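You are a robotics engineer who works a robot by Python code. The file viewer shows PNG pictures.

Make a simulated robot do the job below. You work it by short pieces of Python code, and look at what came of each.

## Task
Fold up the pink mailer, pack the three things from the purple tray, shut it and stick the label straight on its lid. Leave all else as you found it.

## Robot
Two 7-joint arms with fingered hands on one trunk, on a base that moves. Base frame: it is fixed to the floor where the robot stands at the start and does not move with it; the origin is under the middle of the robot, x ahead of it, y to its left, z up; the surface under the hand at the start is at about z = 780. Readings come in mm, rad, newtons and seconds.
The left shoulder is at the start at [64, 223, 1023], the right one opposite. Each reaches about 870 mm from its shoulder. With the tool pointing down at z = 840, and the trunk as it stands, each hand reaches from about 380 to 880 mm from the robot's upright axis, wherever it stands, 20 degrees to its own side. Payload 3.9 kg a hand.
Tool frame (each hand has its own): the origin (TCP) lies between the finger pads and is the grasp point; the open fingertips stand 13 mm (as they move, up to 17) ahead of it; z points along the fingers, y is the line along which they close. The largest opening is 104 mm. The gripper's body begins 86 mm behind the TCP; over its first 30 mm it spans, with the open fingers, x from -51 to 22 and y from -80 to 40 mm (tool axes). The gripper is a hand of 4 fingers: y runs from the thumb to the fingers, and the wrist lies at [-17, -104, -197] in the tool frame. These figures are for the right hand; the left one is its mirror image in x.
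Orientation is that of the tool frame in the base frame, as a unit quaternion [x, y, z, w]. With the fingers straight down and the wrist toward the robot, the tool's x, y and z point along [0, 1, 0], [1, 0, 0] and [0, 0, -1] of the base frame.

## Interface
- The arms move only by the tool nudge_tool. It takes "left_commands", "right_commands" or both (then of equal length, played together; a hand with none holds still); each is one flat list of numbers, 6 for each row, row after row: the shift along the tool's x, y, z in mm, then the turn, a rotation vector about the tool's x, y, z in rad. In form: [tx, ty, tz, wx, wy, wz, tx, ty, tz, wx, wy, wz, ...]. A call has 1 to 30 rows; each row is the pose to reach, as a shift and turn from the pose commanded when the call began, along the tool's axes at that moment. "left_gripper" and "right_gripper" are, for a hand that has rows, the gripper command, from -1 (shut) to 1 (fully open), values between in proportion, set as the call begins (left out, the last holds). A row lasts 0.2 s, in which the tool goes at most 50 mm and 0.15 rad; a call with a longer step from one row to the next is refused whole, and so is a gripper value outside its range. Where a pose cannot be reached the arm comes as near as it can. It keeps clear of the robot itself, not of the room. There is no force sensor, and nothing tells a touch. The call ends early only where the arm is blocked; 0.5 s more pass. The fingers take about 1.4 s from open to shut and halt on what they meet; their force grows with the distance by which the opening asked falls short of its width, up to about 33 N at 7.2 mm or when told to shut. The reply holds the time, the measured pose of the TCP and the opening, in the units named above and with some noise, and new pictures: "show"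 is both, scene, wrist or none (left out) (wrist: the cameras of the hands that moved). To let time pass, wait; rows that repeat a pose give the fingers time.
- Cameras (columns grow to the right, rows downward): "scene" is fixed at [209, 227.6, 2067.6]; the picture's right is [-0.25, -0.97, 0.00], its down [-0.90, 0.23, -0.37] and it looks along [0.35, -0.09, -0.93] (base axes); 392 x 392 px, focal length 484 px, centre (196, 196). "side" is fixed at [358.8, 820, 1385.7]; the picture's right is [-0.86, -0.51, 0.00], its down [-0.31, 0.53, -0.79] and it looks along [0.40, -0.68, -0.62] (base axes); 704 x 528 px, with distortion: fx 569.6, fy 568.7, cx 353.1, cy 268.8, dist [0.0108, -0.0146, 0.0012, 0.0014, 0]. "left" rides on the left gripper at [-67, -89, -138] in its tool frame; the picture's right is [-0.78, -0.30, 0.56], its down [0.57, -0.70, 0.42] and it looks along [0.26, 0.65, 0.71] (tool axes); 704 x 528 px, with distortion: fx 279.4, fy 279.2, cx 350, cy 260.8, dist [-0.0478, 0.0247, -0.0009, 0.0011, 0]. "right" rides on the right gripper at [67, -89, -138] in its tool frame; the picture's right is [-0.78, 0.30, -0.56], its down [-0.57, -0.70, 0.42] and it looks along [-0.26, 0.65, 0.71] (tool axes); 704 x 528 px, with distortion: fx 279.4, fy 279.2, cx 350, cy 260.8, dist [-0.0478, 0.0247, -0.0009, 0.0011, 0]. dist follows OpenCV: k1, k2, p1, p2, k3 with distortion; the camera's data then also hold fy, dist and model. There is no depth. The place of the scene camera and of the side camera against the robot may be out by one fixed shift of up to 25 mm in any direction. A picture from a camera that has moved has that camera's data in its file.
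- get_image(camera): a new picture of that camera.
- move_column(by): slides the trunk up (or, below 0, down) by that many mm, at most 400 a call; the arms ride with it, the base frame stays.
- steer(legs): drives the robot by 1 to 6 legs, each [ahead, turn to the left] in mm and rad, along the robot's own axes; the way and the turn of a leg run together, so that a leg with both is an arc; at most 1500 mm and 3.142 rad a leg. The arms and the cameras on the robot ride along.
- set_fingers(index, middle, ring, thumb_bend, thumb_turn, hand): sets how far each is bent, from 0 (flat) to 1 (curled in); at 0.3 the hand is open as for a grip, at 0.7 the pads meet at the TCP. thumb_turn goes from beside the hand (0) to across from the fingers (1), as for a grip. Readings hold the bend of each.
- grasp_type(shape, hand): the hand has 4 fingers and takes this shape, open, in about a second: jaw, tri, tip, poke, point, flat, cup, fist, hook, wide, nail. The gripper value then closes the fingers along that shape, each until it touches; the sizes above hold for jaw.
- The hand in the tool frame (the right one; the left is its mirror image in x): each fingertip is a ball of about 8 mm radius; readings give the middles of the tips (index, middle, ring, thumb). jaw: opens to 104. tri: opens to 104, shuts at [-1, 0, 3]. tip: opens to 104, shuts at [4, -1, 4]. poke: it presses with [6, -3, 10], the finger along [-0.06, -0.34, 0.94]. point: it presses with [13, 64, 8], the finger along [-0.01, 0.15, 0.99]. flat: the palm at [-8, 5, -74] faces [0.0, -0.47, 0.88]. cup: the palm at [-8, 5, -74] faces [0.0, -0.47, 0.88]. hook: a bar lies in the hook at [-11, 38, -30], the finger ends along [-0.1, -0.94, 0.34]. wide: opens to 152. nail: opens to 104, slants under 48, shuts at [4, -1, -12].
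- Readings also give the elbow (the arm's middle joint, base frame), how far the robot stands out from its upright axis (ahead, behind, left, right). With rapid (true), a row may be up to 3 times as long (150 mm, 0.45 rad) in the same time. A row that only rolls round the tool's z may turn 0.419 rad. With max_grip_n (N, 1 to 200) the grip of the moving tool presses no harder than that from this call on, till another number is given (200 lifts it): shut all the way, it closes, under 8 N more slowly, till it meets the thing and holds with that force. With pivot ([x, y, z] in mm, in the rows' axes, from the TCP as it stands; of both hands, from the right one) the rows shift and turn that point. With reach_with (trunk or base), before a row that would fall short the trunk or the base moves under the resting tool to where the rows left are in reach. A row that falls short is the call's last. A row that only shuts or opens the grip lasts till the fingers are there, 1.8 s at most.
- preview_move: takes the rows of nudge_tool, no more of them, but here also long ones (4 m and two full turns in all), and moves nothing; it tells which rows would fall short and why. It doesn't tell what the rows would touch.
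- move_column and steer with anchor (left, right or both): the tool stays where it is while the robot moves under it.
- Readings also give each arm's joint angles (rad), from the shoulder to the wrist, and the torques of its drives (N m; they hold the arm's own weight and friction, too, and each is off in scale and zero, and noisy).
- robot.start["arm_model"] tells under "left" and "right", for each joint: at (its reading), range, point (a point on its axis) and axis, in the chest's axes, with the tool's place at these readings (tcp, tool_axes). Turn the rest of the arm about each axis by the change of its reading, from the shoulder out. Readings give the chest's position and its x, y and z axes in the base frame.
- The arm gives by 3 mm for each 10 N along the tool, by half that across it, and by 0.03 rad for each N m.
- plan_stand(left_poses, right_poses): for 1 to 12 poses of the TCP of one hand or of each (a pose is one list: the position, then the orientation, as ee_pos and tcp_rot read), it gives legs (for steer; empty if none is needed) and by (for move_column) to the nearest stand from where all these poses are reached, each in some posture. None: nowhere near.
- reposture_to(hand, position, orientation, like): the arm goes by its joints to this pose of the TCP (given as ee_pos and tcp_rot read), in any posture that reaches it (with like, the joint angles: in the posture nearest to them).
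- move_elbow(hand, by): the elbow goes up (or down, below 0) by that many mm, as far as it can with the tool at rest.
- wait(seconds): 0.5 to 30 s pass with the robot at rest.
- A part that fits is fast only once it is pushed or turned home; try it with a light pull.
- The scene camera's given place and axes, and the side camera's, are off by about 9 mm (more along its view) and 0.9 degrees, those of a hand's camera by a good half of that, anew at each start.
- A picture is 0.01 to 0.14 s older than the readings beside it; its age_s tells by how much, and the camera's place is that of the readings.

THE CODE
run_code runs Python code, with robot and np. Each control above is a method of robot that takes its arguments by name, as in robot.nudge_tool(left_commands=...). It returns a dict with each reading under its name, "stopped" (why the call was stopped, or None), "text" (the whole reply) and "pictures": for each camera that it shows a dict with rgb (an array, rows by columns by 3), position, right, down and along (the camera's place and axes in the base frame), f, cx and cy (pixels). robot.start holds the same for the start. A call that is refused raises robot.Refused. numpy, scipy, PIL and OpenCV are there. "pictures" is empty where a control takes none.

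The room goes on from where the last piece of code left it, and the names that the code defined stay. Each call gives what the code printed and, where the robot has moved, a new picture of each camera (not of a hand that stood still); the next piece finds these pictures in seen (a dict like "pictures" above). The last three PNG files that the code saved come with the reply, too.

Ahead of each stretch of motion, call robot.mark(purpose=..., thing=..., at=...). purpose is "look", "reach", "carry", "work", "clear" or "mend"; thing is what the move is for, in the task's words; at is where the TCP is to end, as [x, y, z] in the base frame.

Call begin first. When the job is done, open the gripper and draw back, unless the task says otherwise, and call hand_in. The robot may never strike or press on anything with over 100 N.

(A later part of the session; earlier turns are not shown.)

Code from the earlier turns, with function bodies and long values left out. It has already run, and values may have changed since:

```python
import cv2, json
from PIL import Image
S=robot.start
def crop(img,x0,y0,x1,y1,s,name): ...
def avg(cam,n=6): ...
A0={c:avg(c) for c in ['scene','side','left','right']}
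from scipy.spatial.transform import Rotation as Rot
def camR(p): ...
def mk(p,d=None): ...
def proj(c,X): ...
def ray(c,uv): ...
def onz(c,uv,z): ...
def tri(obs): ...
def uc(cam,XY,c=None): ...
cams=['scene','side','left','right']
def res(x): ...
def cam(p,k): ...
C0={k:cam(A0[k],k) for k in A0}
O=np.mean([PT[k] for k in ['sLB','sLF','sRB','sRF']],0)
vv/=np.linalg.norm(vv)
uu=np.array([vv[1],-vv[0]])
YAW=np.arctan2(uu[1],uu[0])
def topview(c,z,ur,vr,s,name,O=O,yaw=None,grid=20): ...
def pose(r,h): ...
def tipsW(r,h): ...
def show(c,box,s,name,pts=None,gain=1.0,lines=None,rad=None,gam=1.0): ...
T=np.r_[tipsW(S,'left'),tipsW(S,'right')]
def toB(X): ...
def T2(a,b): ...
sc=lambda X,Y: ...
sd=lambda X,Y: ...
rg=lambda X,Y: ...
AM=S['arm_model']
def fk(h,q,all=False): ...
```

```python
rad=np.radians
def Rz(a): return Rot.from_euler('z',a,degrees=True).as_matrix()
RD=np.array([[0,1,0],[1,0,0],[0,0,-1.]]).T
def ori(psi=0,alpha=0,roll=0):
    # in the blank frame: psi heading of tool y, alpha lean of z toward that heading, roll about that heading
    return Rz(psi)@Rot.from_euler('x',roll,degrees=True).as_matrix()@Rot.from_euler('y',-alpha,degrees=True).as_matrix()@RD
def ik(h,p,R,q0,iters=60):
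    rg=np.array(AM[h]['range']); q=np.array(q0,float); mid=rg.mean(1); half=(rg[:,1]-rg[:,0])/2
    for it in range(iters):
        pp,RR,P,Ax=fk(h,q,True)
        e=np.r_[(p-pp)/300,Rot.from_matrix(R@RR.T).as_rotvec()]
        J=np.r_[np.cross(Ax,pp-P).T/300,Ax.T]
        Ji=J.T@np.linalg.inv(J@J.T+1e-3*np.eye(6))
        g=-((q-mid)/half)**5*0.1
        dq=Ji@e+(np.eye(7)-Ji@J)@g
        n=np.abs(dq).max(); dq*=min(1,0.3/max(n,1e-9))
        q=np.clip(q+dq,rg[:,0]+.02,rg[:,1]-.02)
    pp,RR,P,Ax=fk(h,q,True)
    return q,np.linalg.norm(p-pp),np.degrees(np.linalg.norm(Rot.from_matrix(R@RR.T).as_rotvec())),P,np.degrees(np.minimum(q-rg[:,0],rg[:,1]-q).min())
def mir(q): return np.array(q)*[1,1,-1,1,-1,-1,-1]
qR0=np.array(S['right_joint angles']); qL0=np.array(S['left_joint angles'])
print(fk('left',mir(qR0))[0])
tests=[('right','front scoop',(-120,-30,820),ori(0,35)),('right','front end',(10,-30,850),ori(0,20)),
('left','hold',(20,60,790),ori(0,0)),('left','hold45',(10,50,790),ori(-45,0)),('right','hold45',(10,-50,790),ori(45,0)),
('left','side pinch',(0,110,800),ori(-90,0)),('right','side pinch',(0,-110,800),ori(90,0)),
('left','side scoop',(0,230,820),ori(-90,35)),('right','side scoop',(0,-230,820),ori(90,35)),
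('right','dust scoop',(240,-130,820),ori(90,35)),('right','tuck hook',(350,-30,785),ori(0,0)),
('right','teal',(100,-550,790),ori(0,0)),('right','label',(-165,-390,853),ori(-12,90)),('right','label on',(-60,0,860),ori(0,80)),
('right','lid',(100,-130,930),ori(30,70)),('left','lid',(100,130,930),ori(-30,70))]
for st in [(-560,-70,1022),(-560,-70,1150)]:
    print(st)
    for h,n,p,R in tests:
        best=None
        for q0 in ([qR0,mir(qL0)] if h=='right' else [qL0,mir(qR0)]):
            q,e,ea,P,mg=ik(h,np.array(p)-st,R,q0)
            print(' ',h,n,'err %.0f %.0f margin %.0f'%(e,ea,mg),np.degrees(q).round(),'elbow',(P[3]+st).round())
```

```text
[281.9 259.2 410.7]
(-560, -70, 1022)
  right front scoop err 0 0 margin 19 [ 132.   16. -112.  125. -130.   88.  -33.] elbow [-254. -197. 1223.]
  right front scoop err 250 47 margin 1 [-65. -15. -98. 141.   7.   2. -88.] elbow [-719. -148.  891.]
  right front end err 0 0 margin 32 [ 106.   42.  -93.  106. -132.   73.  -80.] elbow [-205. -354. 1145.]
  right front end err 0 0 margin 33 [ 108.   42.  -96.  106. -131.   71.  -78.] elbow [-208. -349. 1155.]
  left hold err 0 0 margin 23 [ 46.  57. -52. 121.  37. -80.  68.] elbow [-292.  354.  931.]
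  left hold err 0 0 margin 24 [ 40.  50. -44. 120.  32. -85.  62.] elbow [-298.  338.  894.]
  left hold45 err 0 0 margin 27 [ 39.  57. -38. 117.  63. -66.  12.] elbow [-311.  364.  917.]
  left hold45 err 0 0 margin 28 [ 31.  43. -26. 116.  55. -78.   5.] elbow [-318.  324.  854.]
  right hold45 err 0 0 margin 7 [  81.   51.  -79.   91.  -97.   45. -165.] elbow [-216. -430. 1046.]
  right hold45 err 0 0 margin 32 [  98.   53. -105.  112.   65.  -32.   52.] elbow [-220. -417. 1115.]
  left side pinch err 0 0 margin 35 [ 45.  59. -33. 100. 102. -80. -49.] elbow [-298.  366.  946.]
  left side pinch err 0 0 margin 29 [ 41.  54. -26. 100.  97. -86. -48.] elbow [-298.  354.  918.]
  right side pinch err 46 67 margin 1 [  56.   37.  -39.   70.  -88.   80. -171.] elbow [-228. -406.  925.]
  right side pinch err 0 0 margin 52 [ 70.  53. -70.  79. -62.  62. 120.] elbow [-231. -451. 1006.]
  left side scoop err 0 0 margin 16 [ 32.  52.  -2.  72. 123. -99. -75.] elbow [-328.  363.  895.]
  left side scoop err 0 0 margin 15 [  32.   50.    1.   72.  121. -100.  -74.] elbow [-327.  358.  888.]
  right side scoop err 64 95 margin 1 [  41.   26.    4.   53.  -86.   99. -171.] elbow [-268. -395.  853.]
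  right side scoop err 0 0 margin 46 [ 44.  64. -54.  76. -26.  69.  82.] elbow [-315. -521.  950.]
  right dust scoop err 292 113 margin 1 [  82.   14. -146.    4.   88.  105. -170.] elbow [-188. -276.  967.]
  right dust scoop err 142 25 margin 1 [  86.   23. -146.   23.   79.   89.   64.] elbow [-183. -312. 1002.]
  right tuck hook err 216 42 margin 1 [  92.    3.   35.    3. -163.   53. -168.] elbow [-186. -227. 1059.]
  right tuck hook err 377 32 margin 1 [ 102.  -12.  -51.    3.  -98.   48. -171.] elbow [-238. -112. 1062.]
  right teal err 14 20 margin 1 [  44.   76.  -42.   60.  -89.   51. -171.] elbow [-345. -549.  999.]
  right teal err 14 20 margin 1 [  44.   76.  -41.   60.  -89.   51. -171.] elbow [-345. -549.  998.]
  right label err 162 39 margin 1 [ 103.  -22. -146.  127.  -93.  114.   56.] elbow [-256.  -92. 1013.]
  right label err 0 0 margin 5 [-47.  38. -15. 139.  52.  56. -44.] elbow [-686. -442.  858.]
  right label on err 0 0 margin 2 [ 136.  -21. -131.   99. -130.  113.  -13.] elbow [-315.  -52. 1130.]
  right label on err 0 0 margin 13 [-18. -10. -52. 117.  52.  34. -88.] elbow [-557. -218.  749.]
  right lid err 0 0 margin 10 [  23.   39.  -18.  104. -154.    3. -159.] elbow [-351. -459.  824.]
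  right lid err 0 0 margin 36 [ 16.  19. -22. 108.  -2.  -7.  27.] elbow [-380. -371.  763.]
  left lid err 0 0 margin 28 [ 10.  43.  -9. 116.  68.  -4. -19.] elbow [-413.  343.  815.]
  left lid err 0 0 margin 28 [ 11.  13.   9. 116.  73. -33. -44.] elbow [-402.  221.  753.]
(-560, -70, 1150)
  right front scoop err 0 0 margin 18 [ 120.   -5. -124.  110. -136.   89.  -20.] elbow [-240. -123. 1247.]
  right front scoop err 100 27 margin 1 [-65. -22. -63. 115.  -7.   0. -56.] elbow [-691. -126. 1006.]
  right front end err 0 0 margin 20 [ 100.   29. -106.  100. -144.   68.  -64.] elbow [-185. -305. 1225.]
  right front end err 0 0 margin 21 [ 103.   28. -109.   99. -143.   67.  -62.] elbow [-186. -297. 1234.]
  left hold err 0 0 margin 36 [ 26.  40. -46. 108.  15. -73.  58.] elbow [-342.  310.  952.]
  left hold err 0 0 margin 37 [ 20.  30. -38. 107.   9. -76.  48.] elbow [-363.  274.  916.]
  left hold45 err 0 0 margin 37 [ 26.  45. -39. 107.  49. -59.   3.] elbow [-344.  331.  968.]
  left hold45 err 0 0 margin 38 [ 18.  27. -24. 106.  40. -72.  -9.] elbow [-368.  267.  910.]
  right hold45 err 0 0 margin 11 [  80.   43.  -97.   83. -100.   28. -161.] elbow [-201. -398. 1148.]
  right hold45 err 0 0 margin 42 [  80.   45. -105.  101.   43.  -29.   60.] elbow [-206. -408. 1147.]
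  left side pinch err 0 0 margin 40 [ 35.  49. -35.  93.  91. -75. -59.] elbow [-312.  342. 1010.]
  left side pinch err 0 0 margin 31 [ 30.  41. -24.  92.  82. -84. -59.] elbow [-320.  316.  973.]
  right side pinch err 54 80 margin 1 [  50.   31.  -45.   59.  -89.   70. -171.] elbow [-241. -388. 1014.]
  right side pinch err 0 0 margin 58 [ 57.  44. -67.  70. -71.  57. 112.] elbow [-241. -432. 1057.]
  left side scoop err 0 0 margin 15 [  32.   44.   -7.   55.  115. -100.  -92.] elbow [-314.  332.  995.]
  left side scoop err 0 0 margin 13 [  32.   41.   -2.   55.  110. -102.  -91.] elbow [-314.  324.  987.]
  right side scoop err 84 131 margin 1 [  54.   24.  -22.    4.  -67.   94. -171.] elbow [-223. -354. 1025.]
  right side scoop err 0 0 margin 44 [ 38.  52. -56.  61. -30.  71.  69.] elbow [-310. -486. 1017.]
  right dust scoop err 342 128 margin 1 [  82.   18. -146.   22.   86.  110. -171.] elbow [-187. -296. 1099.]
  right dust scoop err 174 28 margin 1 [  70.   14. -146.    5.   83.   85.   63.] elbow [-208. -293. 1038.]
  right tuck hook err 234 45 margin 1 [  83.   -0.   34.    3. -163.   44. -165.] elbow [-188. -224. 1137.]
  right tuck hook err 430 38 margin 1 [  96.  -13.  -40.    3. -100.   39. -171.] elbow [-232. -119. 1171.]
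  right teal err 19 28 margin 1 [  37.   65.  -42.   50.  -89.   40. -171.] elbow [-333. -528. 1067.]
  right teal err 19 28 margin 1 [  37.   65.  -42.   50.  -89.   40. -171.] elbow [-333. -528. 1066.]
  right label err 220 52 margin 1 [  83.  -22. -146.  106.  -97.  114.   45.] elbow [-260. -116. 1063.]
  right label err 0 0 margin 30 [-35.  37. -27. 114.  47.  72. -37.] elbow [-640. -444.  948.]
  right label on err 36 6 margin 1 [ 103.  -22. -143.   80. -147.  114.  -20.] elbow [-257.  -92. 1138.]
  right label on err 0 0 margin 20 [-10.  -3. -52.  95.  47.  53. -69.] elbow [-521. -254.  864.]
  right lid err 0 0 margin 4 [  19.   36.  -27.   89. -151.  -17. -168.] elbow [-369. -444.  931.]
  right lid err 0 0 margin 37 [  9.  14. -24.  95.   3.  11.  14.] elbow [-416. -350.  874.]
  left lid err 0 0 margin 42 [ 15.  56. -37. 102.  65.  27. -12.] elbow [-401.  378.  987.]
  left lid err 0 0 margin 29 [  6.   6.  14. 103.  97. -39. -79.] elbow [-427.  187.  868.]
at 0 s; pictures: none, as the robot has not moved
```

```python
print(fk('right',qL0)[0],fk('left',qL0)[0])
qn=rad([35,50,-40,105,55,-65,10])
for st in [(-560,-70,1100),(-520,-70,1100)]:
    print(st)
    for h,n,p,R in tests:
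        q,e,ea,P,mg=ik(h,np.array(p)-st,R,qn)
        print(' ',h,n,'err %.0f %.0f margin %.0f'%(e,ea,mg),np.degrees(q).round(),'elbow',(P[3]+st).round(),'j5',(P[4]+st).round())
```

```text
[ 374.8 -476.6 -108.8] [ 374.6  476.4 -108.9]
(-560, -70, 1100)
  right front scoop err 0 0 margin 28 [  0.  13. -64. 116. -60. -73.  68.] elbow [-475. -332.  812.] j5 [-427. -230.  810.]
  right front end err 0 0 margin 30 [ 34.  17. -56. 107. -14. -85.  67.] elbow [-303. -335.  875.] j5 [-252. -234.  885.]
  left hold err 0 0 margin 30 [ 32.  46. -48. 114.  23. -77.  61.] elbow [-321.  329.  935.] j5 [-244.  246.  929.]
  left hold45 err 0 0 margin 31 [ 33.  53. -42. 113.  55. -59.   9.] elbow [-327.  354.  961.] j5 [-240.  282.  957.]
  right hold45 err 0 0 margin 39 [ 45.  35. -55. 105.  43. -63.  24.] elbow [-266. -412.  945.] j5 [-198. -321.  942.]
  left side pinch err 0 0 margin 41 [ 41.  56. -38.  97.  98. -74. -55.] elbow [-304.  361. 1000.] j5 [-201.  315. 1001.]
  right side pinch err 0 0 margin 47 [ 50.  43. -48.  97.  88. -68. -40.] elbow [-255. -439.  986.] j5 [-168. -367.  988.]
  left side scoop err 0 0 margin 17 [ 31.  49.  -8.  63. 121. -98. -85.] elbow [-325.  352.  959.] j5 [-217.  385.  952.]
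  right side scoop err 0 0 margin 32 [ 27.  40. -11.  84. 114. -83. -73.] elbow [-334. -463.  918.] j5 [-221. -459.  923.]
  right dust scoop err 99 3 margin 22 [ 67.  16.  -3.  24.  90. -85. -89.] elbow [-193. -305. 1030.] j5 [ -83. -309. 1003.]
  right tuck hook err 140 3 margin 3 [  80.   -5. -105.    5.   93.  -39.   41.] elbow [-220. -172. 1024.] j5 [-110. -153. 1002.]
  right teal err 0 0 margin 63 [ 29.  63. -26.  78.  61. -52.  11.] elbow [-355. -533.  997.] j5 [-243. -543.  984.]
  right label err 0 0 margin 22 [-44.   1.  -8. 117.   7.  52.  -9.] elbow [-675. -277.  871.] j5 [-577. -286.  814.]
  right label on err 0 0 margin 36 [  13.   13.  -62.   86. -105.  -71.  112.] elbow [-407. -330.  823.] j5 [-351. -243.  778.]
  right lid err 0 0 margin 39 [ 10.  16. -23. 102.   5.   3.  14.] elbow [-408. -357.  828.] j5 [-304. -311.  828.]
  left lid err 0 0 margin 38 [  9.  45. -22. 106.  42.  14.   4.] elbow [-421.  349.  896.] j5 [-314.  314.  882.]
(-520, -70, 1100)
  right front scoop err 0 0 margin 25 [ -6.  14. -68. 119. -66. -73.  69.] elbow [-470. -335.  813.] j5 [-425. -231.  811.]
  right front end err 0 0 margin 26 [ 28.  15. -57. 112. -20. -89.  64.] elbow [-292. -330.  855.] j5 [-245. -228.  871.]
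  left hold err 0 0 margin 22 [ 27.  48. -47. 122.  20. -80.  64.] elbow [-305.  342.  929.] j5 [-233.  254.  924.]
  left hold45 err 0 0 margin 23 [ 27.  56. -41. 121.  52. -60.  13.] elbow [-313.  370.  958.] j5 [-230.  293.  955.]
  right hold45 err 0 0 margin 31 [ 41.  38. -56. 113.  39. -65.  28.] elbow [-242. -427.  937.] j5 [-182. -331.  936.]
  left side pinch err 0 0 margin 37 [ 35.  61. -36. 107.  98. -72. -51.] elbow [-294.  382. 1000.] j5 [-193.  330. 1002.]
  right side pinch err 0 0 margin 37 [ 45.  47. -48. 107.  86. -67. -34.] elbow [-235. -461.  981.] j5 [-154. -382.  985.]
  left side scoop err 0 0 margin 20 [ 21.  51.  -3.  76. 123. -95. -82.] elbow [-330.  370.  945.] j5 [-220.  398.  943.]
  right side scoop err 0 0 margin 35 [ 19.  43.  -9.  95. 115. -80. -71.] elbow [-332. -480.  909.] j5 [-219. -471.  917.]
  right dust scoop err 68 2 margin 28 [ 64.  16.  -3.  30.  90. -86. -87.] elbow [-160. -312. 1011.] j5 [ -49. -315.  988.]
  right tuck hook err 103 3 margin 3 [  80.   -6. -105.    5.   93.  -41.   41.] elbow [-181. -167. 1027.] j5 [ -72. -144. 1006.]
  right teal err 0 0 margin 55 [ 19.  69. -22.  89.  61. -51.  16.] elbow [-356. -553. 1005.] j5 [-244. -557.  989.]
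  right label err 0 0 margin 15 [-51.   2.  -9. 120.   6.  56.  -7.] elbow [-663. -273.  895.] j5 [-570. -283.  831.]
  right label on err 0 0 margin 37 [   9.   14.  -65.   91. -108.  -73.  109.] elbow [-390. -337.  819.] j5 [-340. -246.  774.]
  right lid err 0 0 margin 35 [  3.  16. -24. 109.  -0.   2.  16.] elbow [-405. -359.  821.] j5 [-302. -311.  822.]
  left lid err 0 0 margin 31 [  0.  44. -18. 113.  35.  12.   7.] elbow [-421.  347.  886.] j5 [-314.  311.  873.]
at 0 s; pictures: none, as the robot has not moved
```

```python
def ontoolx(c,uv,h,r,xv):
    p,R=pose(r,h); o=(c['t']-p)@R; v=ray(c,uv)@R
    return o+v*(xv-o[0])/v[0]
a=lambda X,Y:(470+X/6,Y/6)
for n,pt,xv in [('iMCP',(275,725),15),('iPIP',(185,870),14),('iDIP',(140,960),12),('itip',(119,987),12),('tbase',(515,715),0),('tMCP',(540,895),0),('tIP',(565,1005),0),('ttip',(571,1068),0),('tnail0',(603,1062),0),('tnail1',(606,1095),0),('mPIP',(145,815),-11),('mDIP',(120,900),-11)]:
    print(n,ontoolx(C0['side'],a(*pt),'right',S,xv))
b=lambda X,Y:(430+X/5,350+Y/5)
for n,pt,xv in [('rMCP',(335,490),35),('rPIP',(160,545),35),('rDIP',(112,645),35),('mMCP',(345,370),11),('mPIP',(160,430),11),('mDIP',(120,530),11),('tMCP',(835,780),0)]:
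    print(n,ontoolx(C0['side'],b(*pt),'left',S,xv))
c_=lambda X,Y:(170+X/5,170+Y/5)
for n,pt,xv in [('iMCP',(520,220),-13),('iPIP',(730,300),-12),('iDIP',(815,335),-12),('tbase',(430,600),0),('tMCP',(770,940),0),('tIP',(970,1110),0),('nail',(1090,1275),0)]:
    print(n,ontoolx(C0['left'],c_(*pt),'left',S,xv))
show(C0['right'],(290,180,560,470),5,'a.png',T[4:],rad=8,gam=0.6)
```

```text
iMCP [ 15.   29.  -80.1]
iPIP [ 14.   45.9 -35.4]
iDIP [12.  54.6 -5.9]
itip [12.  59.1  3.4]
tbase [  0.  -25.9 -89.1]
tMCP [  0.  -42.  -43.9]
tIP [  0.  -54.5 -15.9]
ttip [  0.  -59.8   1.1]
tnail0 [  0.  -67.2  -2.7]
tnail1 [  0.  -70.    6.3]
mPIP [-11.   66.2 -36.5]
mDIP [-11.   69.4 -10.4]
rMCP [ 35.   31.2 -75.7]
rPIP [ 35.   57.1 -40.8]
rDIP [35.  62.2 -6.3]
mMCP [ 11.   37.8 -74.8]
mPIP [ 11.   66.6 -38. ]
mDIP [11.  70.6 -4.6]
tMCP [  0.  -54.3 -13.3]
iMCP [-13.   26.6 -71.6]
iPIP [-12.   48.5 -28.7]
iDIP [-12.   59.1  -4.6]
tbase [  0.  -17.6 -76.8]
tMCP [  0.  -41.3 -40.6]
tIP [  0.  -54.7 -14.1]
nail [  0.  -70.1  -1.2]
at 0 s; pictures: a.png
```

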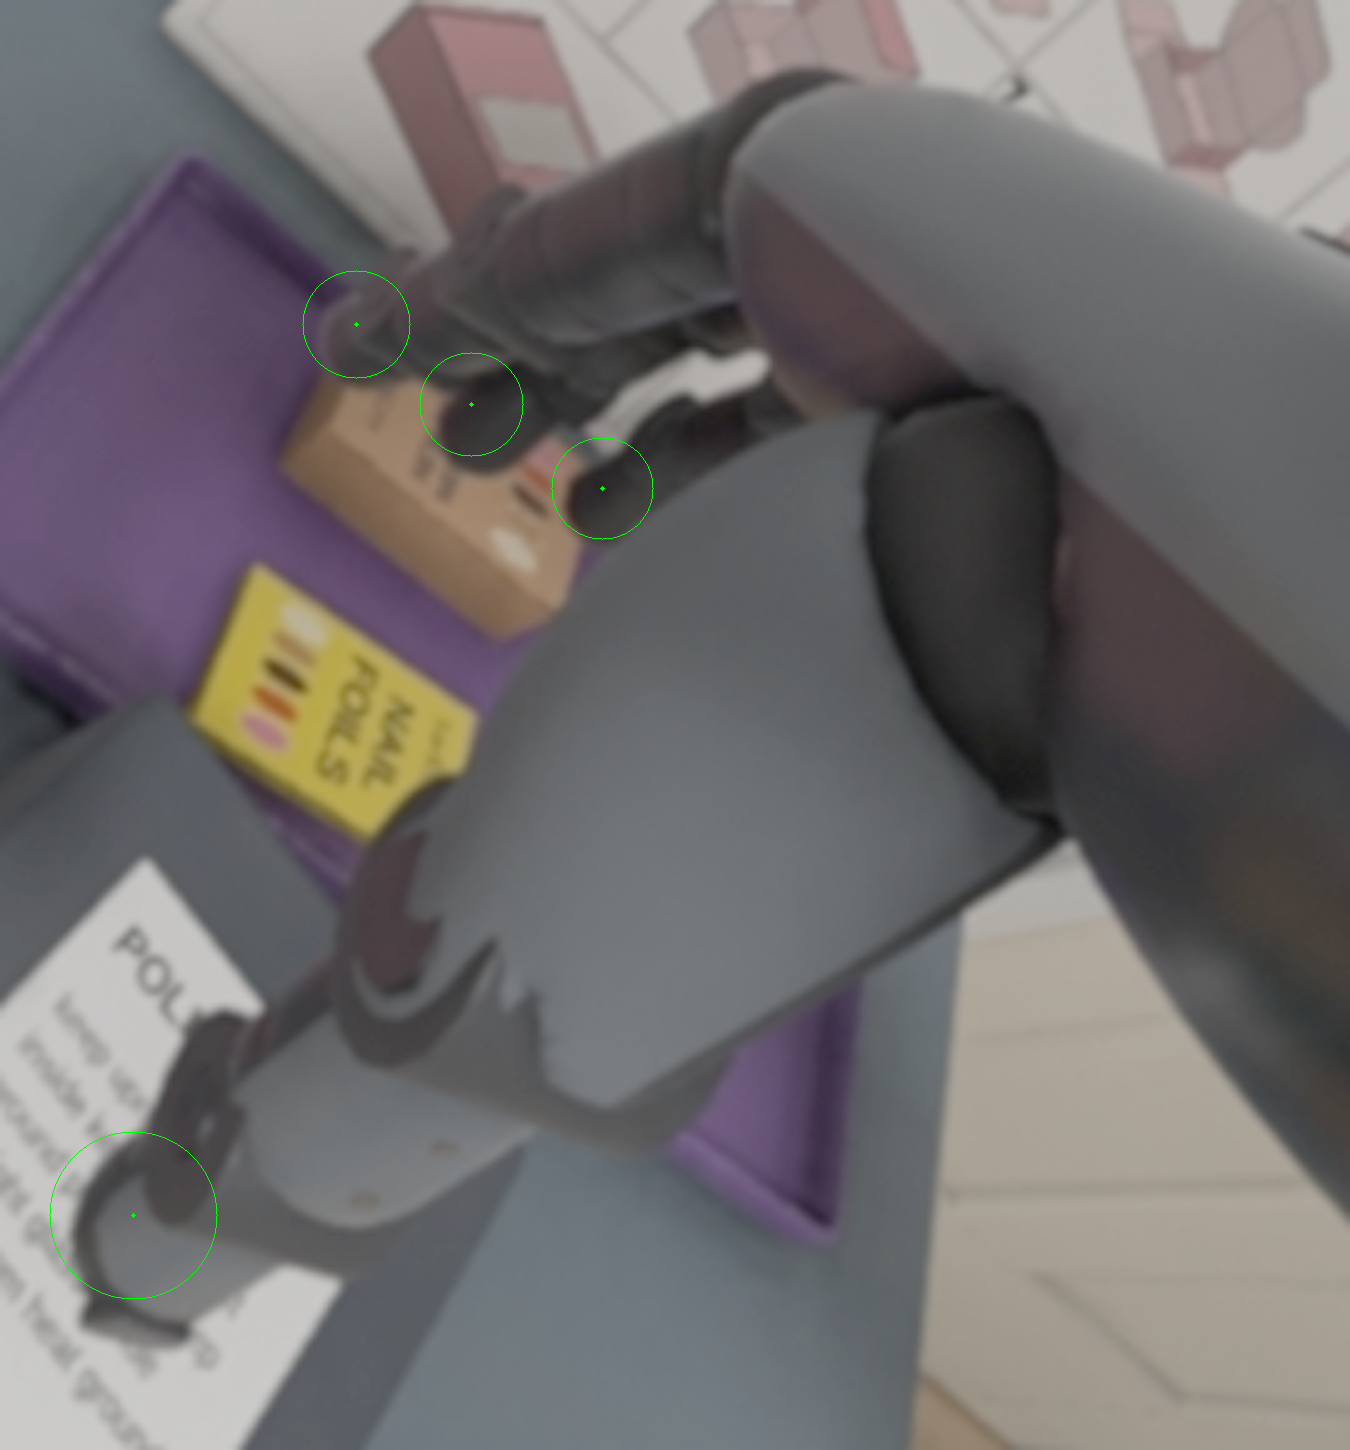

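```python
for p in [(492,515),(400,524),(380,450),(350,310)]:
    print(p,toB(onz(C0['left'],p,0)))
show(C0['left'],(300,380,600,528),4,'a.png',gam=0.7)
ZT=779.0
# table frame (u,v,h) -> base frame
TF=dict(O=np.r_[O,ZT],R=Rz(np.degrees(YAW)))
def W(p): return TF['O']+np.asarray(p,float)@TF['R'].T
def Wi(X): return (np.asarray(X,float)-TF['O'])@TF['R']
for st in [(-650,-60,1122),(-650,-60,1170)]:
    print(st)
    for h,n,tip,off,R in [('left','press0',(-62,0,788),(11,60,4),ori(0,5)),('left','seesaw',(-226,0,780),(11,60,4),ori(-10,0)),('left','hold',(-139,0,788),(11,60,4),ori(0,10)),
       ('left','hold side',(-160,30,788),(11,60,4),ori(-75,5)),
       ('right','under lid',(36,-120,791),(15,100,-20),ori(65,0)),('right','lid up',(-150,-110,890),(15,100,-20),ori(95,0)),
       ('right','under front',(-290,-60,765),(15,100,-20),ori(45,20)),('right','under side',(-225,-240,765),(15,100,-20),ori(10,20)),
       ('right','pinch',(-164,-112,805),(0,0,0),ori(90,0)),('left','pinch',(-164,112,805),(0,0,0),ori(-90,0)),('left','under side',(-225,240,765),(-15,100,-20),ori(-10,20))]:
        q,e,ea,P,mg=ik(h,np.array(tip)-R@np.array(off)-st,R,qn)
        print(' ',h,n,'err %.0f %.0f margin %.0f'%(e,ea,mg),np.degrees(q).round(),'elbow',(P[3]+st).round(),'wrist',(P[5]+st).round())
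```

```text
(492, 515) [-578.4  329.9    0. ]
(400, 524) [-574.   617.2    0. ]
(380, 450) [-372.1  634.     0. ]
(350, 310) [202.2 640.9   0. ]
(-650, -60, 1122)
  left press0 err 0 0 margin 28 [ 24.  32. -53. 116.   1. -83.  65.] elbow [-437.  284.  897.] wrist [-243.    6.  974.]
  left seesaw err 0 0 margin 4 [ -2.  34. -56. 140. -12. -87.  52.] elbow [-572.  305.  869.] wrist [-387.   34.  981.]
  left hold err 0 0 margin 19 [  6.  27. -54. 125. -21. -82.  61.] elbow [-532.  272.  857.] wrist [-336.    6.  957.]
  left hold side err 0 0 margin 20 [ 17.  64. -33. 124.  83. -55. -32.] elbow [-488.  411.  998.] wrist [-201.  207.  974.]
  right under lid err 0 0 margin 54 [ 46.  42. -42.  77.  82. -61. -38.] elbow [-355. -431.  994.] wrist [ -22. -319.  968.]
  right lid up err 0 0 margin 37 [ 43.  60. -37. 107. 102. -76. -50.] elbow [-397. -501. 1041.] wrist [-101. -311. 1067.]
  right under front err 0 0 margin 11 [-26.  55. -48. 133. -18. -20.  35.] elbow [-676. -502.  954.] wrist [-446. -261.  861.]
  right under side err 0 0 margin 15 [-45.  44. -26. 129. -43. -23.  66.] elbow [-764. -455.  967.] wrist [-468. -315.  861.]
  right pinch err 0 0 margin 30 [ 40.  51. -48. 114.  83. -65. -33.] elbow [-391. -472.  995.] wrist [-147. -216. 1002.]
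  left pinch err 0 0 margin 30 [ 29.  64. -35. 114.  96. -68. -49.] elbow [-447.  402. 1017.] wrist [-147.  216. 1002.]
  left under side err 0 0 margin 13 [-53.  46.  -7. 127.  -9.  -9.  42.] elbow [-784.  342. 1002.] wrist [-468.  315.  861.]
(-650, -60, 1170)
  left press0 err 0 0 margin 35 [ 20.  29. -53. 109.  -5. -76.  65.] elbow [-460.  273.  927.] wrist [-243.    6.  974.]
  left seesaw err 0 0 margin 11 [ -3.  36. -58. 133. -15. -78.  56.] elbow [-582.  314.  922.] wrist [-387.   34.  981.]
  left hold err 0 0 margin 25 [  3.  27. -55. 119. -24. -74.  64.] elbow [-548.  273.  903.] wrist [-336.    6.  957.]
  left hold side err 0 0 margin 25 [ 16.  61. -38. 119.  80. -51. -36.] elbow [-489.  403. 1030.] wrist [-201.  207.  974.]
  right under lid err 0 0 margin 57 [ 44.  38. -43.  71.  81. -58. -43.] elbow [-356. -416. 1026.] wrist [ -22. -319.  968.]
  right lid up err 0 0 margin 39 [ 40.  58. -40. 105.  98. -73. -53.] elbow [-401. -496. 1068.] wrist [-101. -311. 1067.]
  right under front err 0 0 margin 20 [-27.  47. -47. 124. -14. -15.  26.] elbow [-692. -475.  980.] wrist [-446. -261.  861.]
  right under side err 0 0 margin 21 [-45.  32. -24. 120. -43. -15.  58.] elbow [-776. -404.  985.] wrist [-468. -315.  861.]
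  right pinch err 0 0 margin 34 [ 37.  48. -50. 110.  80. -62. -37.] elbow [-398. -464. 1024.] wrist [-147. -216. 1002.]
  left pinch err 0 0 margin 34 [ 27.  60. -39. 110.  92. -65. -53.] elbow [-449.  394. 1047.] wrist [-147.  216. 1002.]
  left under side err 0 0 margin 17 [-49.  40. -11. 118. -10.  -5.  37.] elbow [-777.  324. 1019.] wrist [-468.  315.  861.]
at 0 s; pictures: a.png
```

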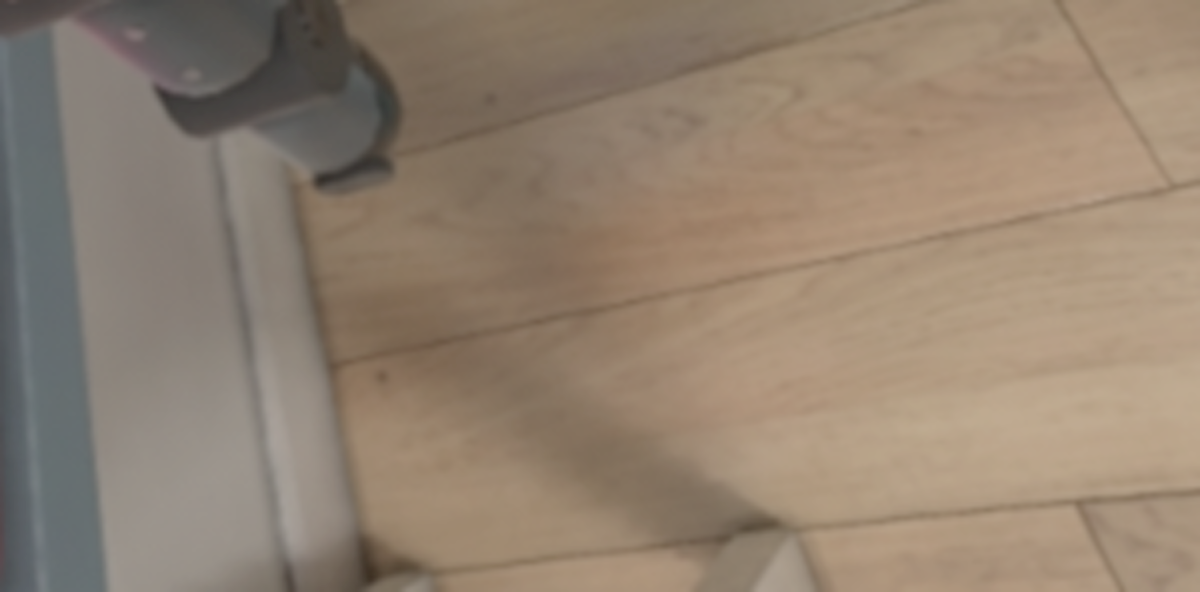

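```python
def brief(r,hs=('left','right')):
    print('t',r['time_s'],'stopped',r['stopped'])
    for h in hs:
        p,R=pose(r,h)
        print(h,'tcp',Wi(p),'gap',r[h+'_finger_gap'],r[h+'_shape'],r[h+'_bend'],'q',np.degrees(r[h+'_joint angles']).round(),'elb',Wi(r[h+'_elbow']).round())
tgt=W([-690,-60,0])[:2]; cur=np.array(S['robot x, y, heading'][:2]); d=tgt-cur
b=np.arctan2(d[1],d[0]); print(tgt,np.degrees(b),np.linalg.norm(d))
robot.mark(purpose='reach',thing='pink mailer',at=list(W([-62,0,10])))
r=robot.move_column(by=130)
r=robot.steer(legs=[[0,float(b+0.002)],[float(np.linalg.norm(d)),0],[0,float(YAW-b)]])
print(r['text']); brief(r)
```

```text
[-16.9 337.3] 93.06759108509323 339.61801200509
time_s: 14.6
left_ee_pos: [-55.4, 945.7, 1042.1]
left_tcp_rot: [0.406, 0.914, 0.0, 0.001]
left_finger_gap: 103.7
left_shape: jaw
left_bend: [0.3, 0.3, 0.3, 0.3, 0.98]
left_fingertips: [[-11.6, 58.7, 3.1], [10.4, 60.2, 3.3], [34.7, 60.7, 0.0], [-0.1, -59.9, 1.5]]
left_joint angles: [-0.321, 0.922, 0.892, 2.356, 1.271, -1.698, 0.18]
left_joint torques: [4.22, 15.43, 8.21, 4.01, -0.98, 0.54, 0.11]
left_elbow: [-318.9, 694.7, 1002.1]
right_ee_pos: [427.0, 667.3, 1078.2]
right_tcp_rot: [0.407, 0.914, 0.0, 0.0]
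right_finger_gap: 103.7
right_shape: jaw
right_bend: [0.3, 0.3, 0.3, 0.3, 0.98]
right_fingertips: [[11.9, 58.9, 3.5], [-10.7, 60.4, 3.8], [-34.5, 60.0, -0.3], [0.1, -60.0, 1.3]]
right_joint angles: [1.293, 0.899, -0.738, 1.817, -2.103, 1.688, -2.14]
right_joint torques: [16.49, 3.66, 13.08, -1.13, 0.05, -0.29, -0.14]
right_elbow: [483.6, 288.8, 1163.3]
trunk travel left (down, up): [-605.0, 335.0]
robot x, y, heading: [-16.2, 336.9, 0.734]
stands out: [626.0, 241.0, 536.0, 448.0]
chest position: [-14.5, 339.9, 1151.9]
chest axes: [[0.7436, 0.6687, -0.0001], [-0.6687, 0.7436, -0.0001], [0.0, 0.0002, 1.0]]
stopped in leg 3: the robot was blocked (the scanner: something stands in the base's way); the commanded pose is now the measured one
t 14.6 stopped stopped in leg 3: the robot was blocked (the scanner: something stands in the base's way); the commanded pose is now the measured one
left tcp [-823.   534.9  263.1] gap 103.7 jaw [0.3, 0.3, 0.3, 0.3, 0.98] q [-18.  53.  51. 135.  73. -97.  10.] elb [-1044.   246.   223.]
right tcp [-303.   335.2  299.2] gap 103.7 jaw [0.3, 0.3, 0.3, 0.3, 0.98] q [  74.   52.  -42.  104. -120.   97. -123.] elb [-188.  -30.  384.]
at 15 s; pictures: scene, right, left, side
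```

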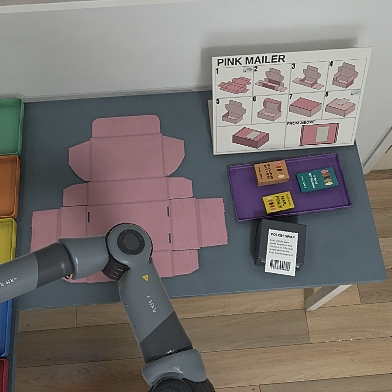

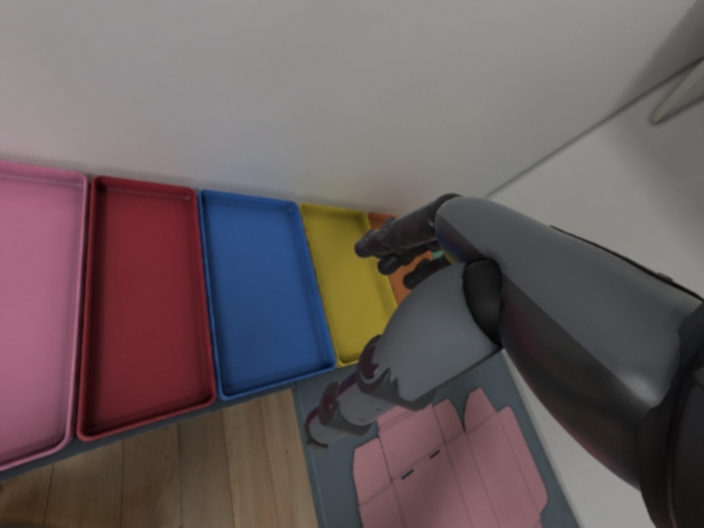

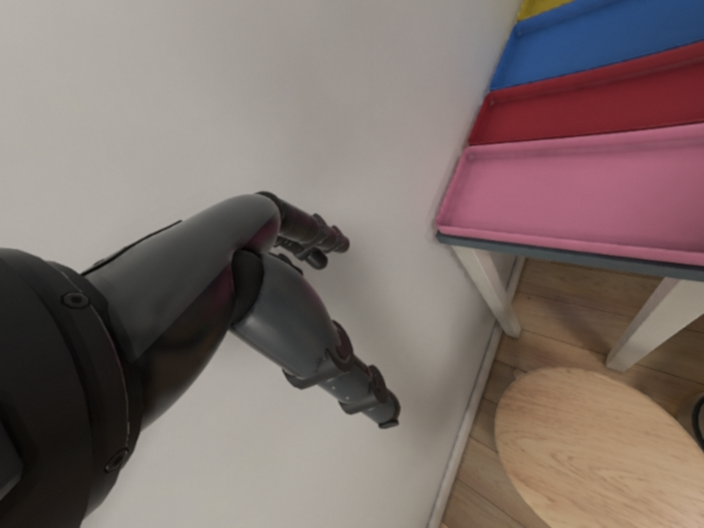

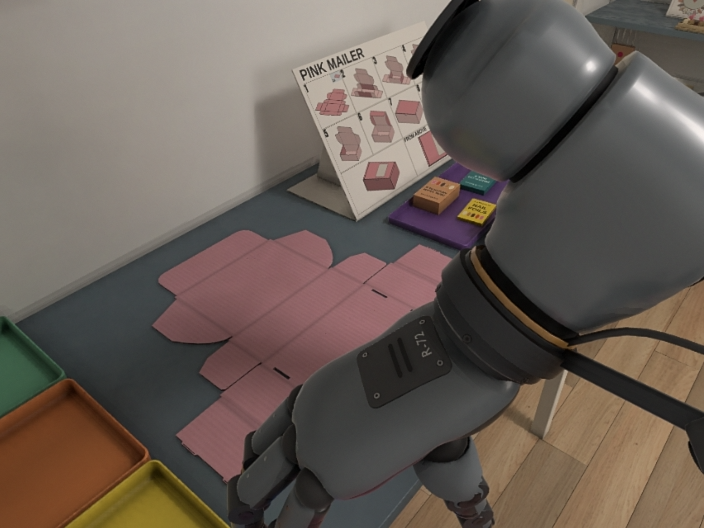

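```python
A1={c:avg(c,4) for c in ['scene','side','left','right']}
C1={k:cam(A1[k],k) for k in A1}
c=C1['left']
print('leg foot',toB(onz(c,(617,368),0)),toB(onz(c,(607,362),0)),toB(onz(c,(513,335),0)))
for z in (400,450,600):
    print(z,[toB(onz(c,p,z))[:2] for p in [(495,420),(560,367),(640,390),(703,450),(540,520)]])
for z in (0,100,250):
    print('ring',z,toB(onz(c,(694,420),z)))
print('table end',toB(onz(c,(437,238),779)),toB(onz(c,(700,275),779)))
show(c,(400,200,704,528),4,'a.png',gam=0.7)
show(C1['scene'],(0,200,392,392),4,'b.png',gam=0.7)
show(C1['right'],(0,330,400,528),4,'c.png',gam=0.7)
```

```text
leg foot [-615.9  324.7    0. ] [-607.6  348.4    0. ] [-617.1  610.2    0. ]
400 [array([-889.1,  528.8]), array([-724.5,  442.2]), array([-714.5,  321.7]), array([-773.4,  249.3]), array([-1014.2,   414. ])]
450 [array([-885.2,  521.8]), array([-731.1,  440.8]), array([-721.8,  327.9]), array([-776.9,  260.1]), array([-1002.4,   414.3])]
600 [array([-873.8,  500.9]), array([-751. ,  436.4]), array([-743.6,  346.5]), array([-787.5,  292.5]), array([-967.1,  415.3])]
ring 0 [-683.2  179.     0. ]
ring 100 [-695.5  199.2  100. ]
ring 250 [-713.9  229.6  250. ]
table end [-636.5  634.8  779. ] [-637.4  345.6  779. ]
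at 15 s; pictures: a.png, b.png, c.png
```

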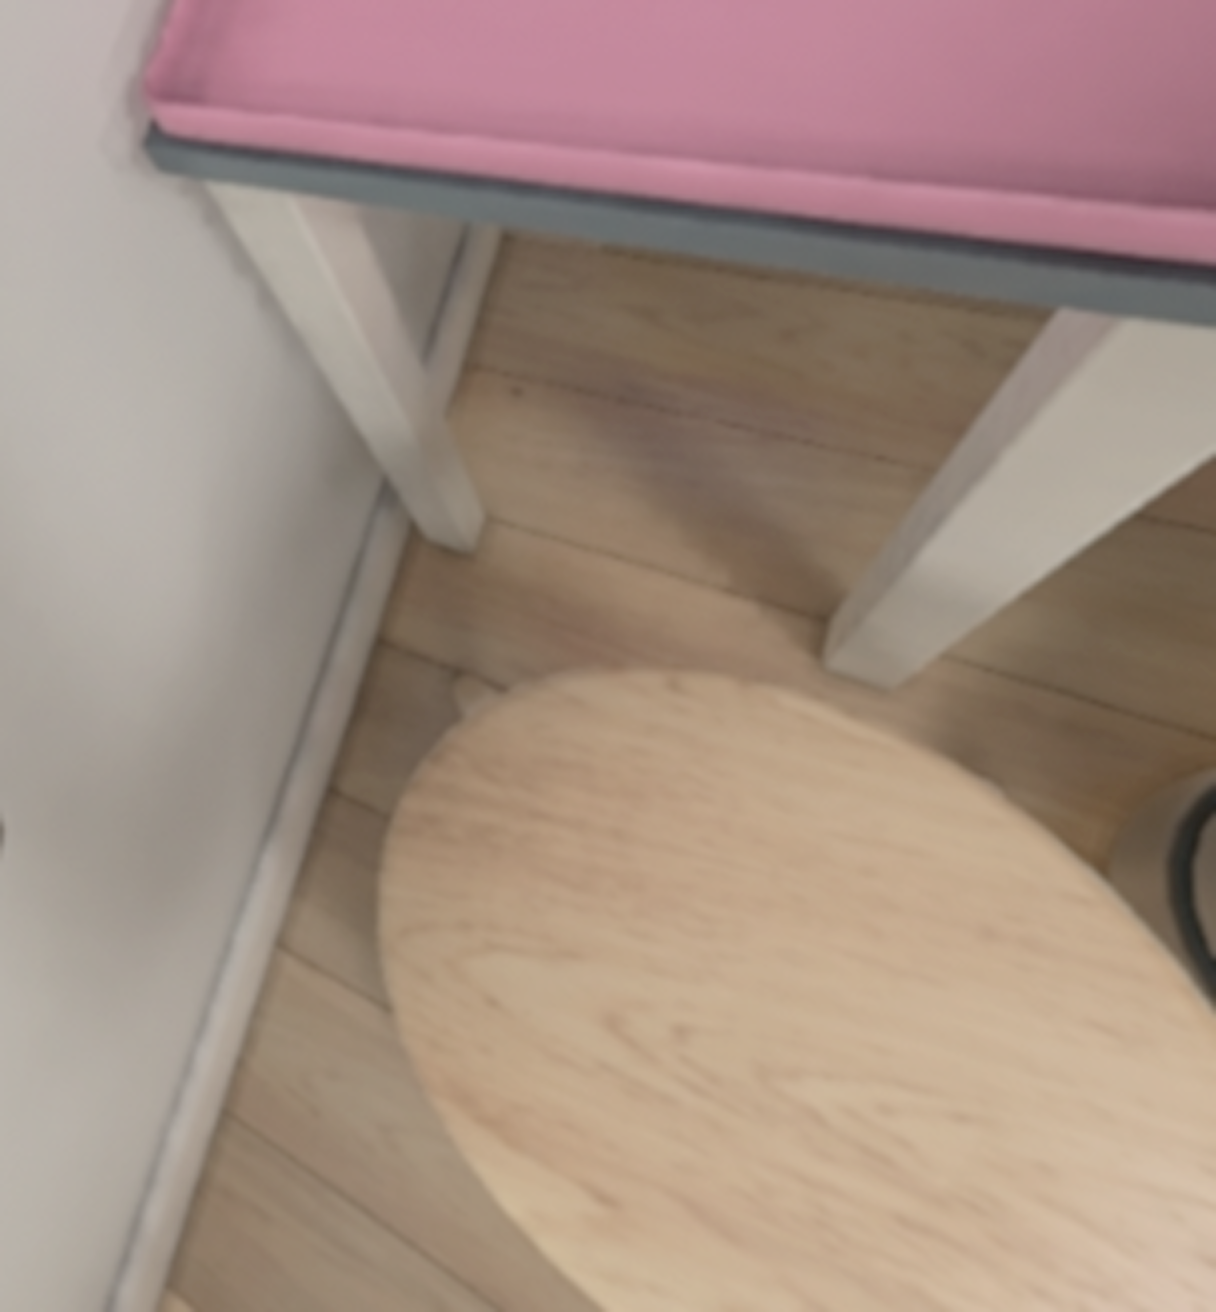

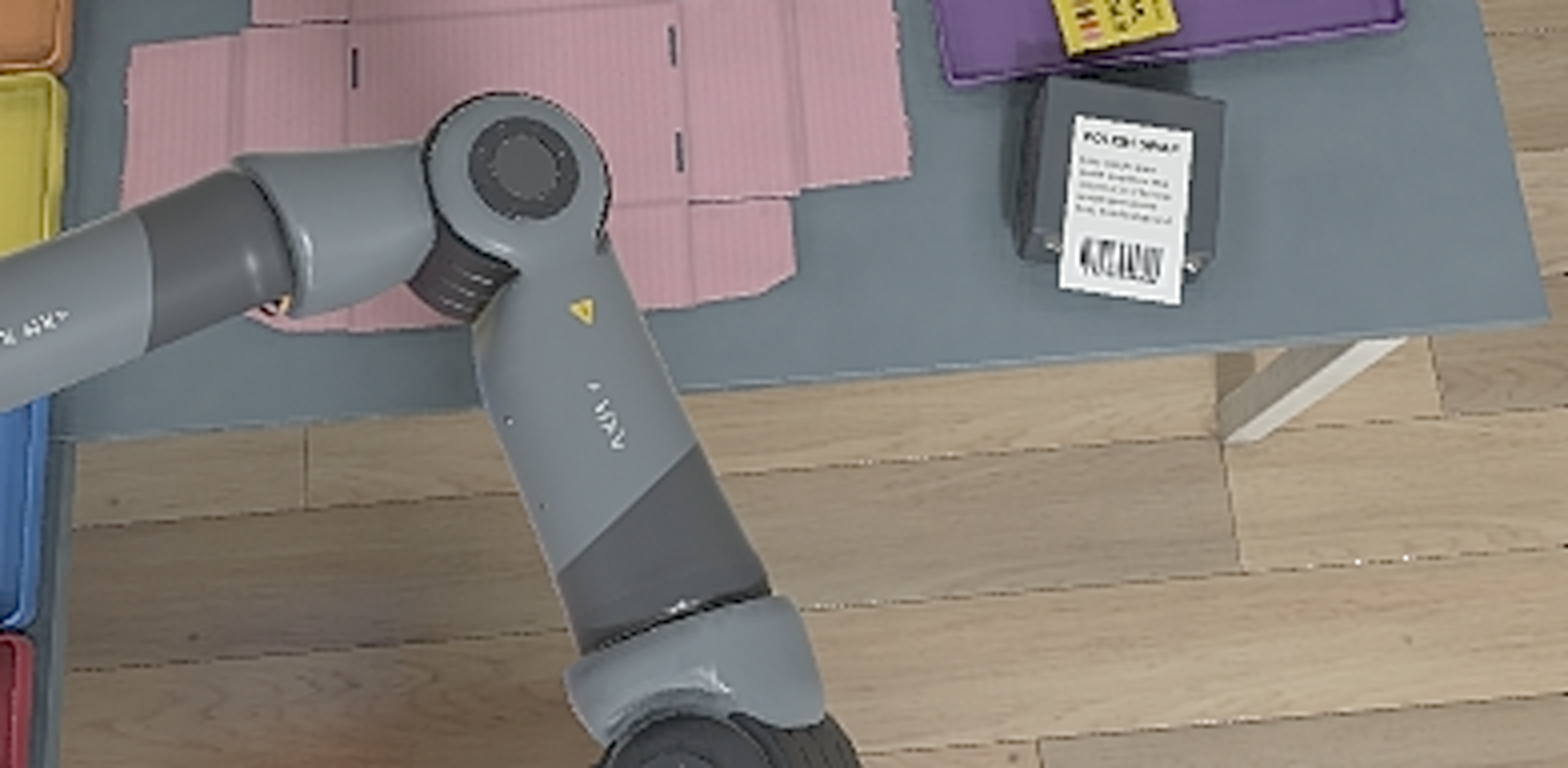

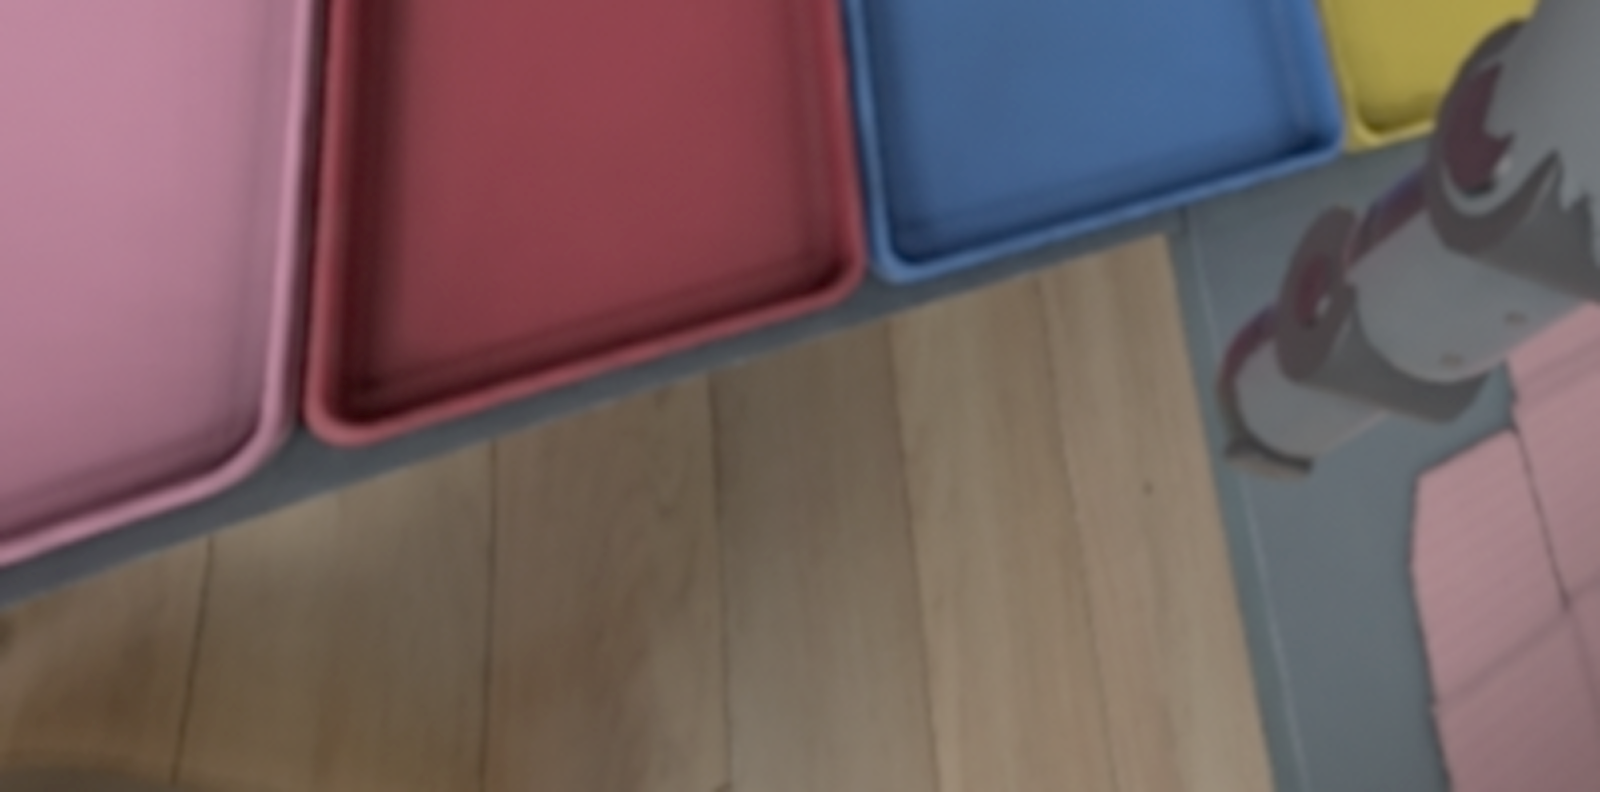

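```python
print('stool foot',toB(onz(C1['left'],(517,373),0)))
robot.mark(purpose='mend',thing='pink mailer',at=list(W([-62,0,10])))
r=robot.steer(legs=[[-45,0],[0,float(YAW-0.734)],[35,0]])
print(r['text'][-400:]); brief(r); print(toB(np.r_[r['robot x, y, heading'][:2],0]))
```

```text
stool foot [-742.   563.6    0. ]
99, -0.74, 1.813, -2.103, 1.686, -2.142]
right_joint torques: [16.57, 3.61, 13.01, -1.16, 0.06, -0.3, -0.09]
right_elbow: [258.3, -120.0, 1163.3]
trunk travel left (down, up): [-605.0, 335.0]
robot x, y, heading: [-15.8, 300.6, -0.158]
stands out: [625.0, 239.0, 536.0, 448.0]
chest position: [-15.6, 303.7, 1151.9]
chest axes: [[0.9875, -0.1579, 0.001], [0.1579, 0.9875, 0.0], [-0.001, 0.0002, 1.0]]
t 18.9 stopped None
left tcp [-308.   382.2  263.6] gap 103.7 jaw [0.3, 0.3, 0.3, 0.3, 0.98] q [-18.  53.  51. 135.  73. -97.  10.] elb [-672.  371.  222.]
right tcp [-135.3 -143.7  300.5] gap 103.9 jaw [0.3, 0.3, 0.3, 0.3, 0.98] q [  74.   52.  -42.  104. -120.   97. -123.] elb [-347. -469.  384.]
[-683.2  -96.1    0. ]
at 19 s; pictures: scene, right, left, side
```

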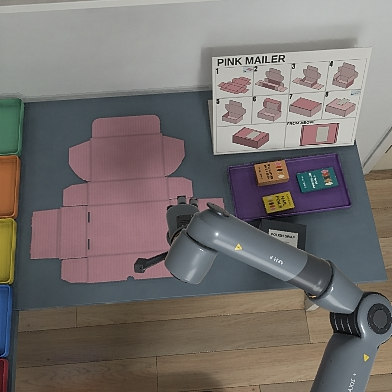

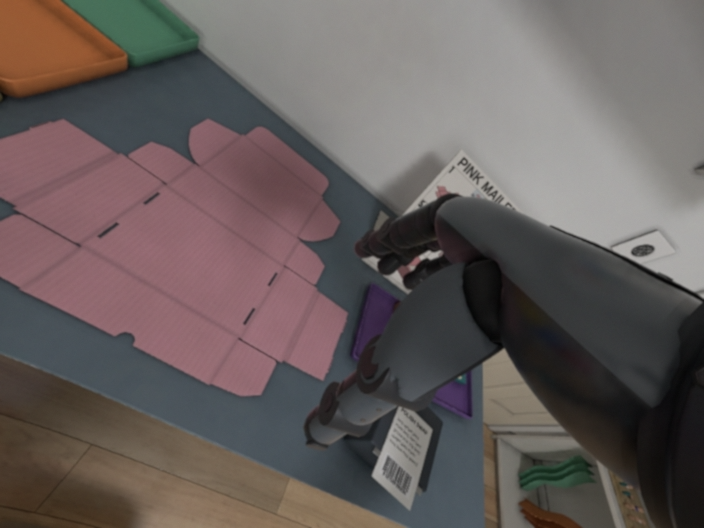

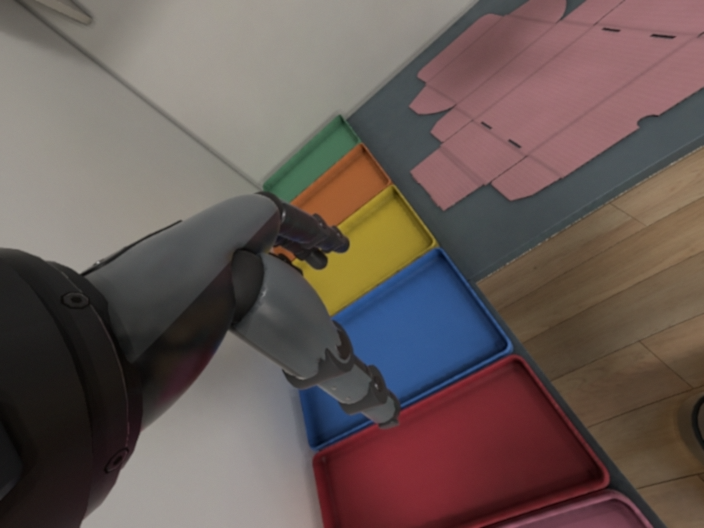

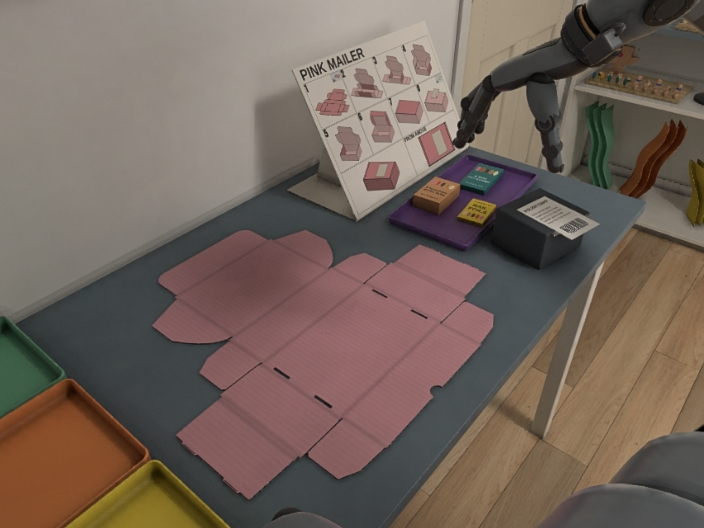

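```python
A2={c:avg(c,5) for c in ['scene','side','left','right']}; R2=r
def pinkness(im):
    f=im.astype(np.float32); return (f[...,0]-f[...,1])/(f.sum(-1)/3+25)
def rect(c,cen,half,s,z=1.5,img=None):
    g=np.arange(-half,half+1e-6,1/s); U,V=np.meshgrid(cen[0]+g,cen[1]+g,indexing='ij')
    X=W(np.c_[U.ravel(),V.ravel(),np.full(U.size,z)])
    p=(proj(c,X)-0.5).astype(np.float32).reshape(*U.shape,2)
    ok=p[...,0].min()>0 and p[...,1].min()>0 and p[...,0].max()<c['rgb'].shape[1]-1 and p[...,1].max()<c['rgb'].shape[0]-1
    return cv2.remap(pinkness(c['rgb']) if img is None else img,p[...,0],p[...,1],cv2.INTER_CUBIC),ok
FE=[(su*39.3,sv*112.2) for su in(1,-1) for sv in (1,-1)]+[(su*68.5,sv*270) for su in(1,-1) for sv in (1,-1)]+[(su*130,sv*185.5) for su in(1,-1) for sv in (1,-1)]+[(263,172),(263,-172),(-141,0),(353,97),(353,-97),(288,106),(288,-106),(-77,188),(-77,-188),(77,188),(77,-188)]
def match(c,f,srch=10):
    t,_=rect(C0['side'],f,12,2); im,ok=rect(c,f,12+srch,2)
    if not ok: return None
    m=cv2.matchTemplate(cv2.GaussianBlur(im,(0,0),1.5),cv2.GaussianBlur(t,(0,0),1.5),cv2.TM_CCOEFF_NORMED)
    i,j=np.unravel_index(m.argmax(),m.shape)
    if m.max()<0.8 or min(i,j)==0 or max(i,j)==m.shape[0]-1: return None
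    di=0.5*(m[i-1,j]-m[i+1,j])/(m[i-1,j]-2*m[i,j]+m[i+1,j]); dj=0.5*(m[i,j-1]-m[i,j+1])/(m[i,j-1]-2*m[i,j]+m[i,j+1])
    d=np.array([i+di,j+dj])/2-srch
    return proj(c,W([f[0]+d[0],f[1]+d[1],1.5]))[0],d
OBS=[]
for si,A in enumerate([A0,A2]):
    for k in cams:
        if si==1 and k in('scene','side'): continue
        c=cam(A[k],k); ds=[]
        for j,f in enumerate(FE):
            m=match(c,f,10 if si else 4)
            if m: OBS.append((si,k,j,m[0])); ds.append(m[1])
        print(si,k,len(ds),np.mean(ds,0),np.std(ds,0))
C2={k:cam(A2[k],k) for k in A2}
T=np.r_[tipsW(R2,'left'),tipsW(R2,'right')]
show(C2['side'],(430,0,630,200),6,'a.png',T,rad=8,gam=0.6)
```

```text
0 scene 20 [0.1 0.1] [0.9 0.5]
0 side 23 [-0. -0.] [0. 0.]
0 left 11 [0.6 0.1] [1.6 0.9]
0 right 11 [ 0.3 -0.5] [0.7 1.1]
1 left 12 [-6.9 -6.5] [1.3 1.8]
1 right 8 [-5.8 -6.8] [1.3 1.6]
at 19 s; pictures: a.png
```

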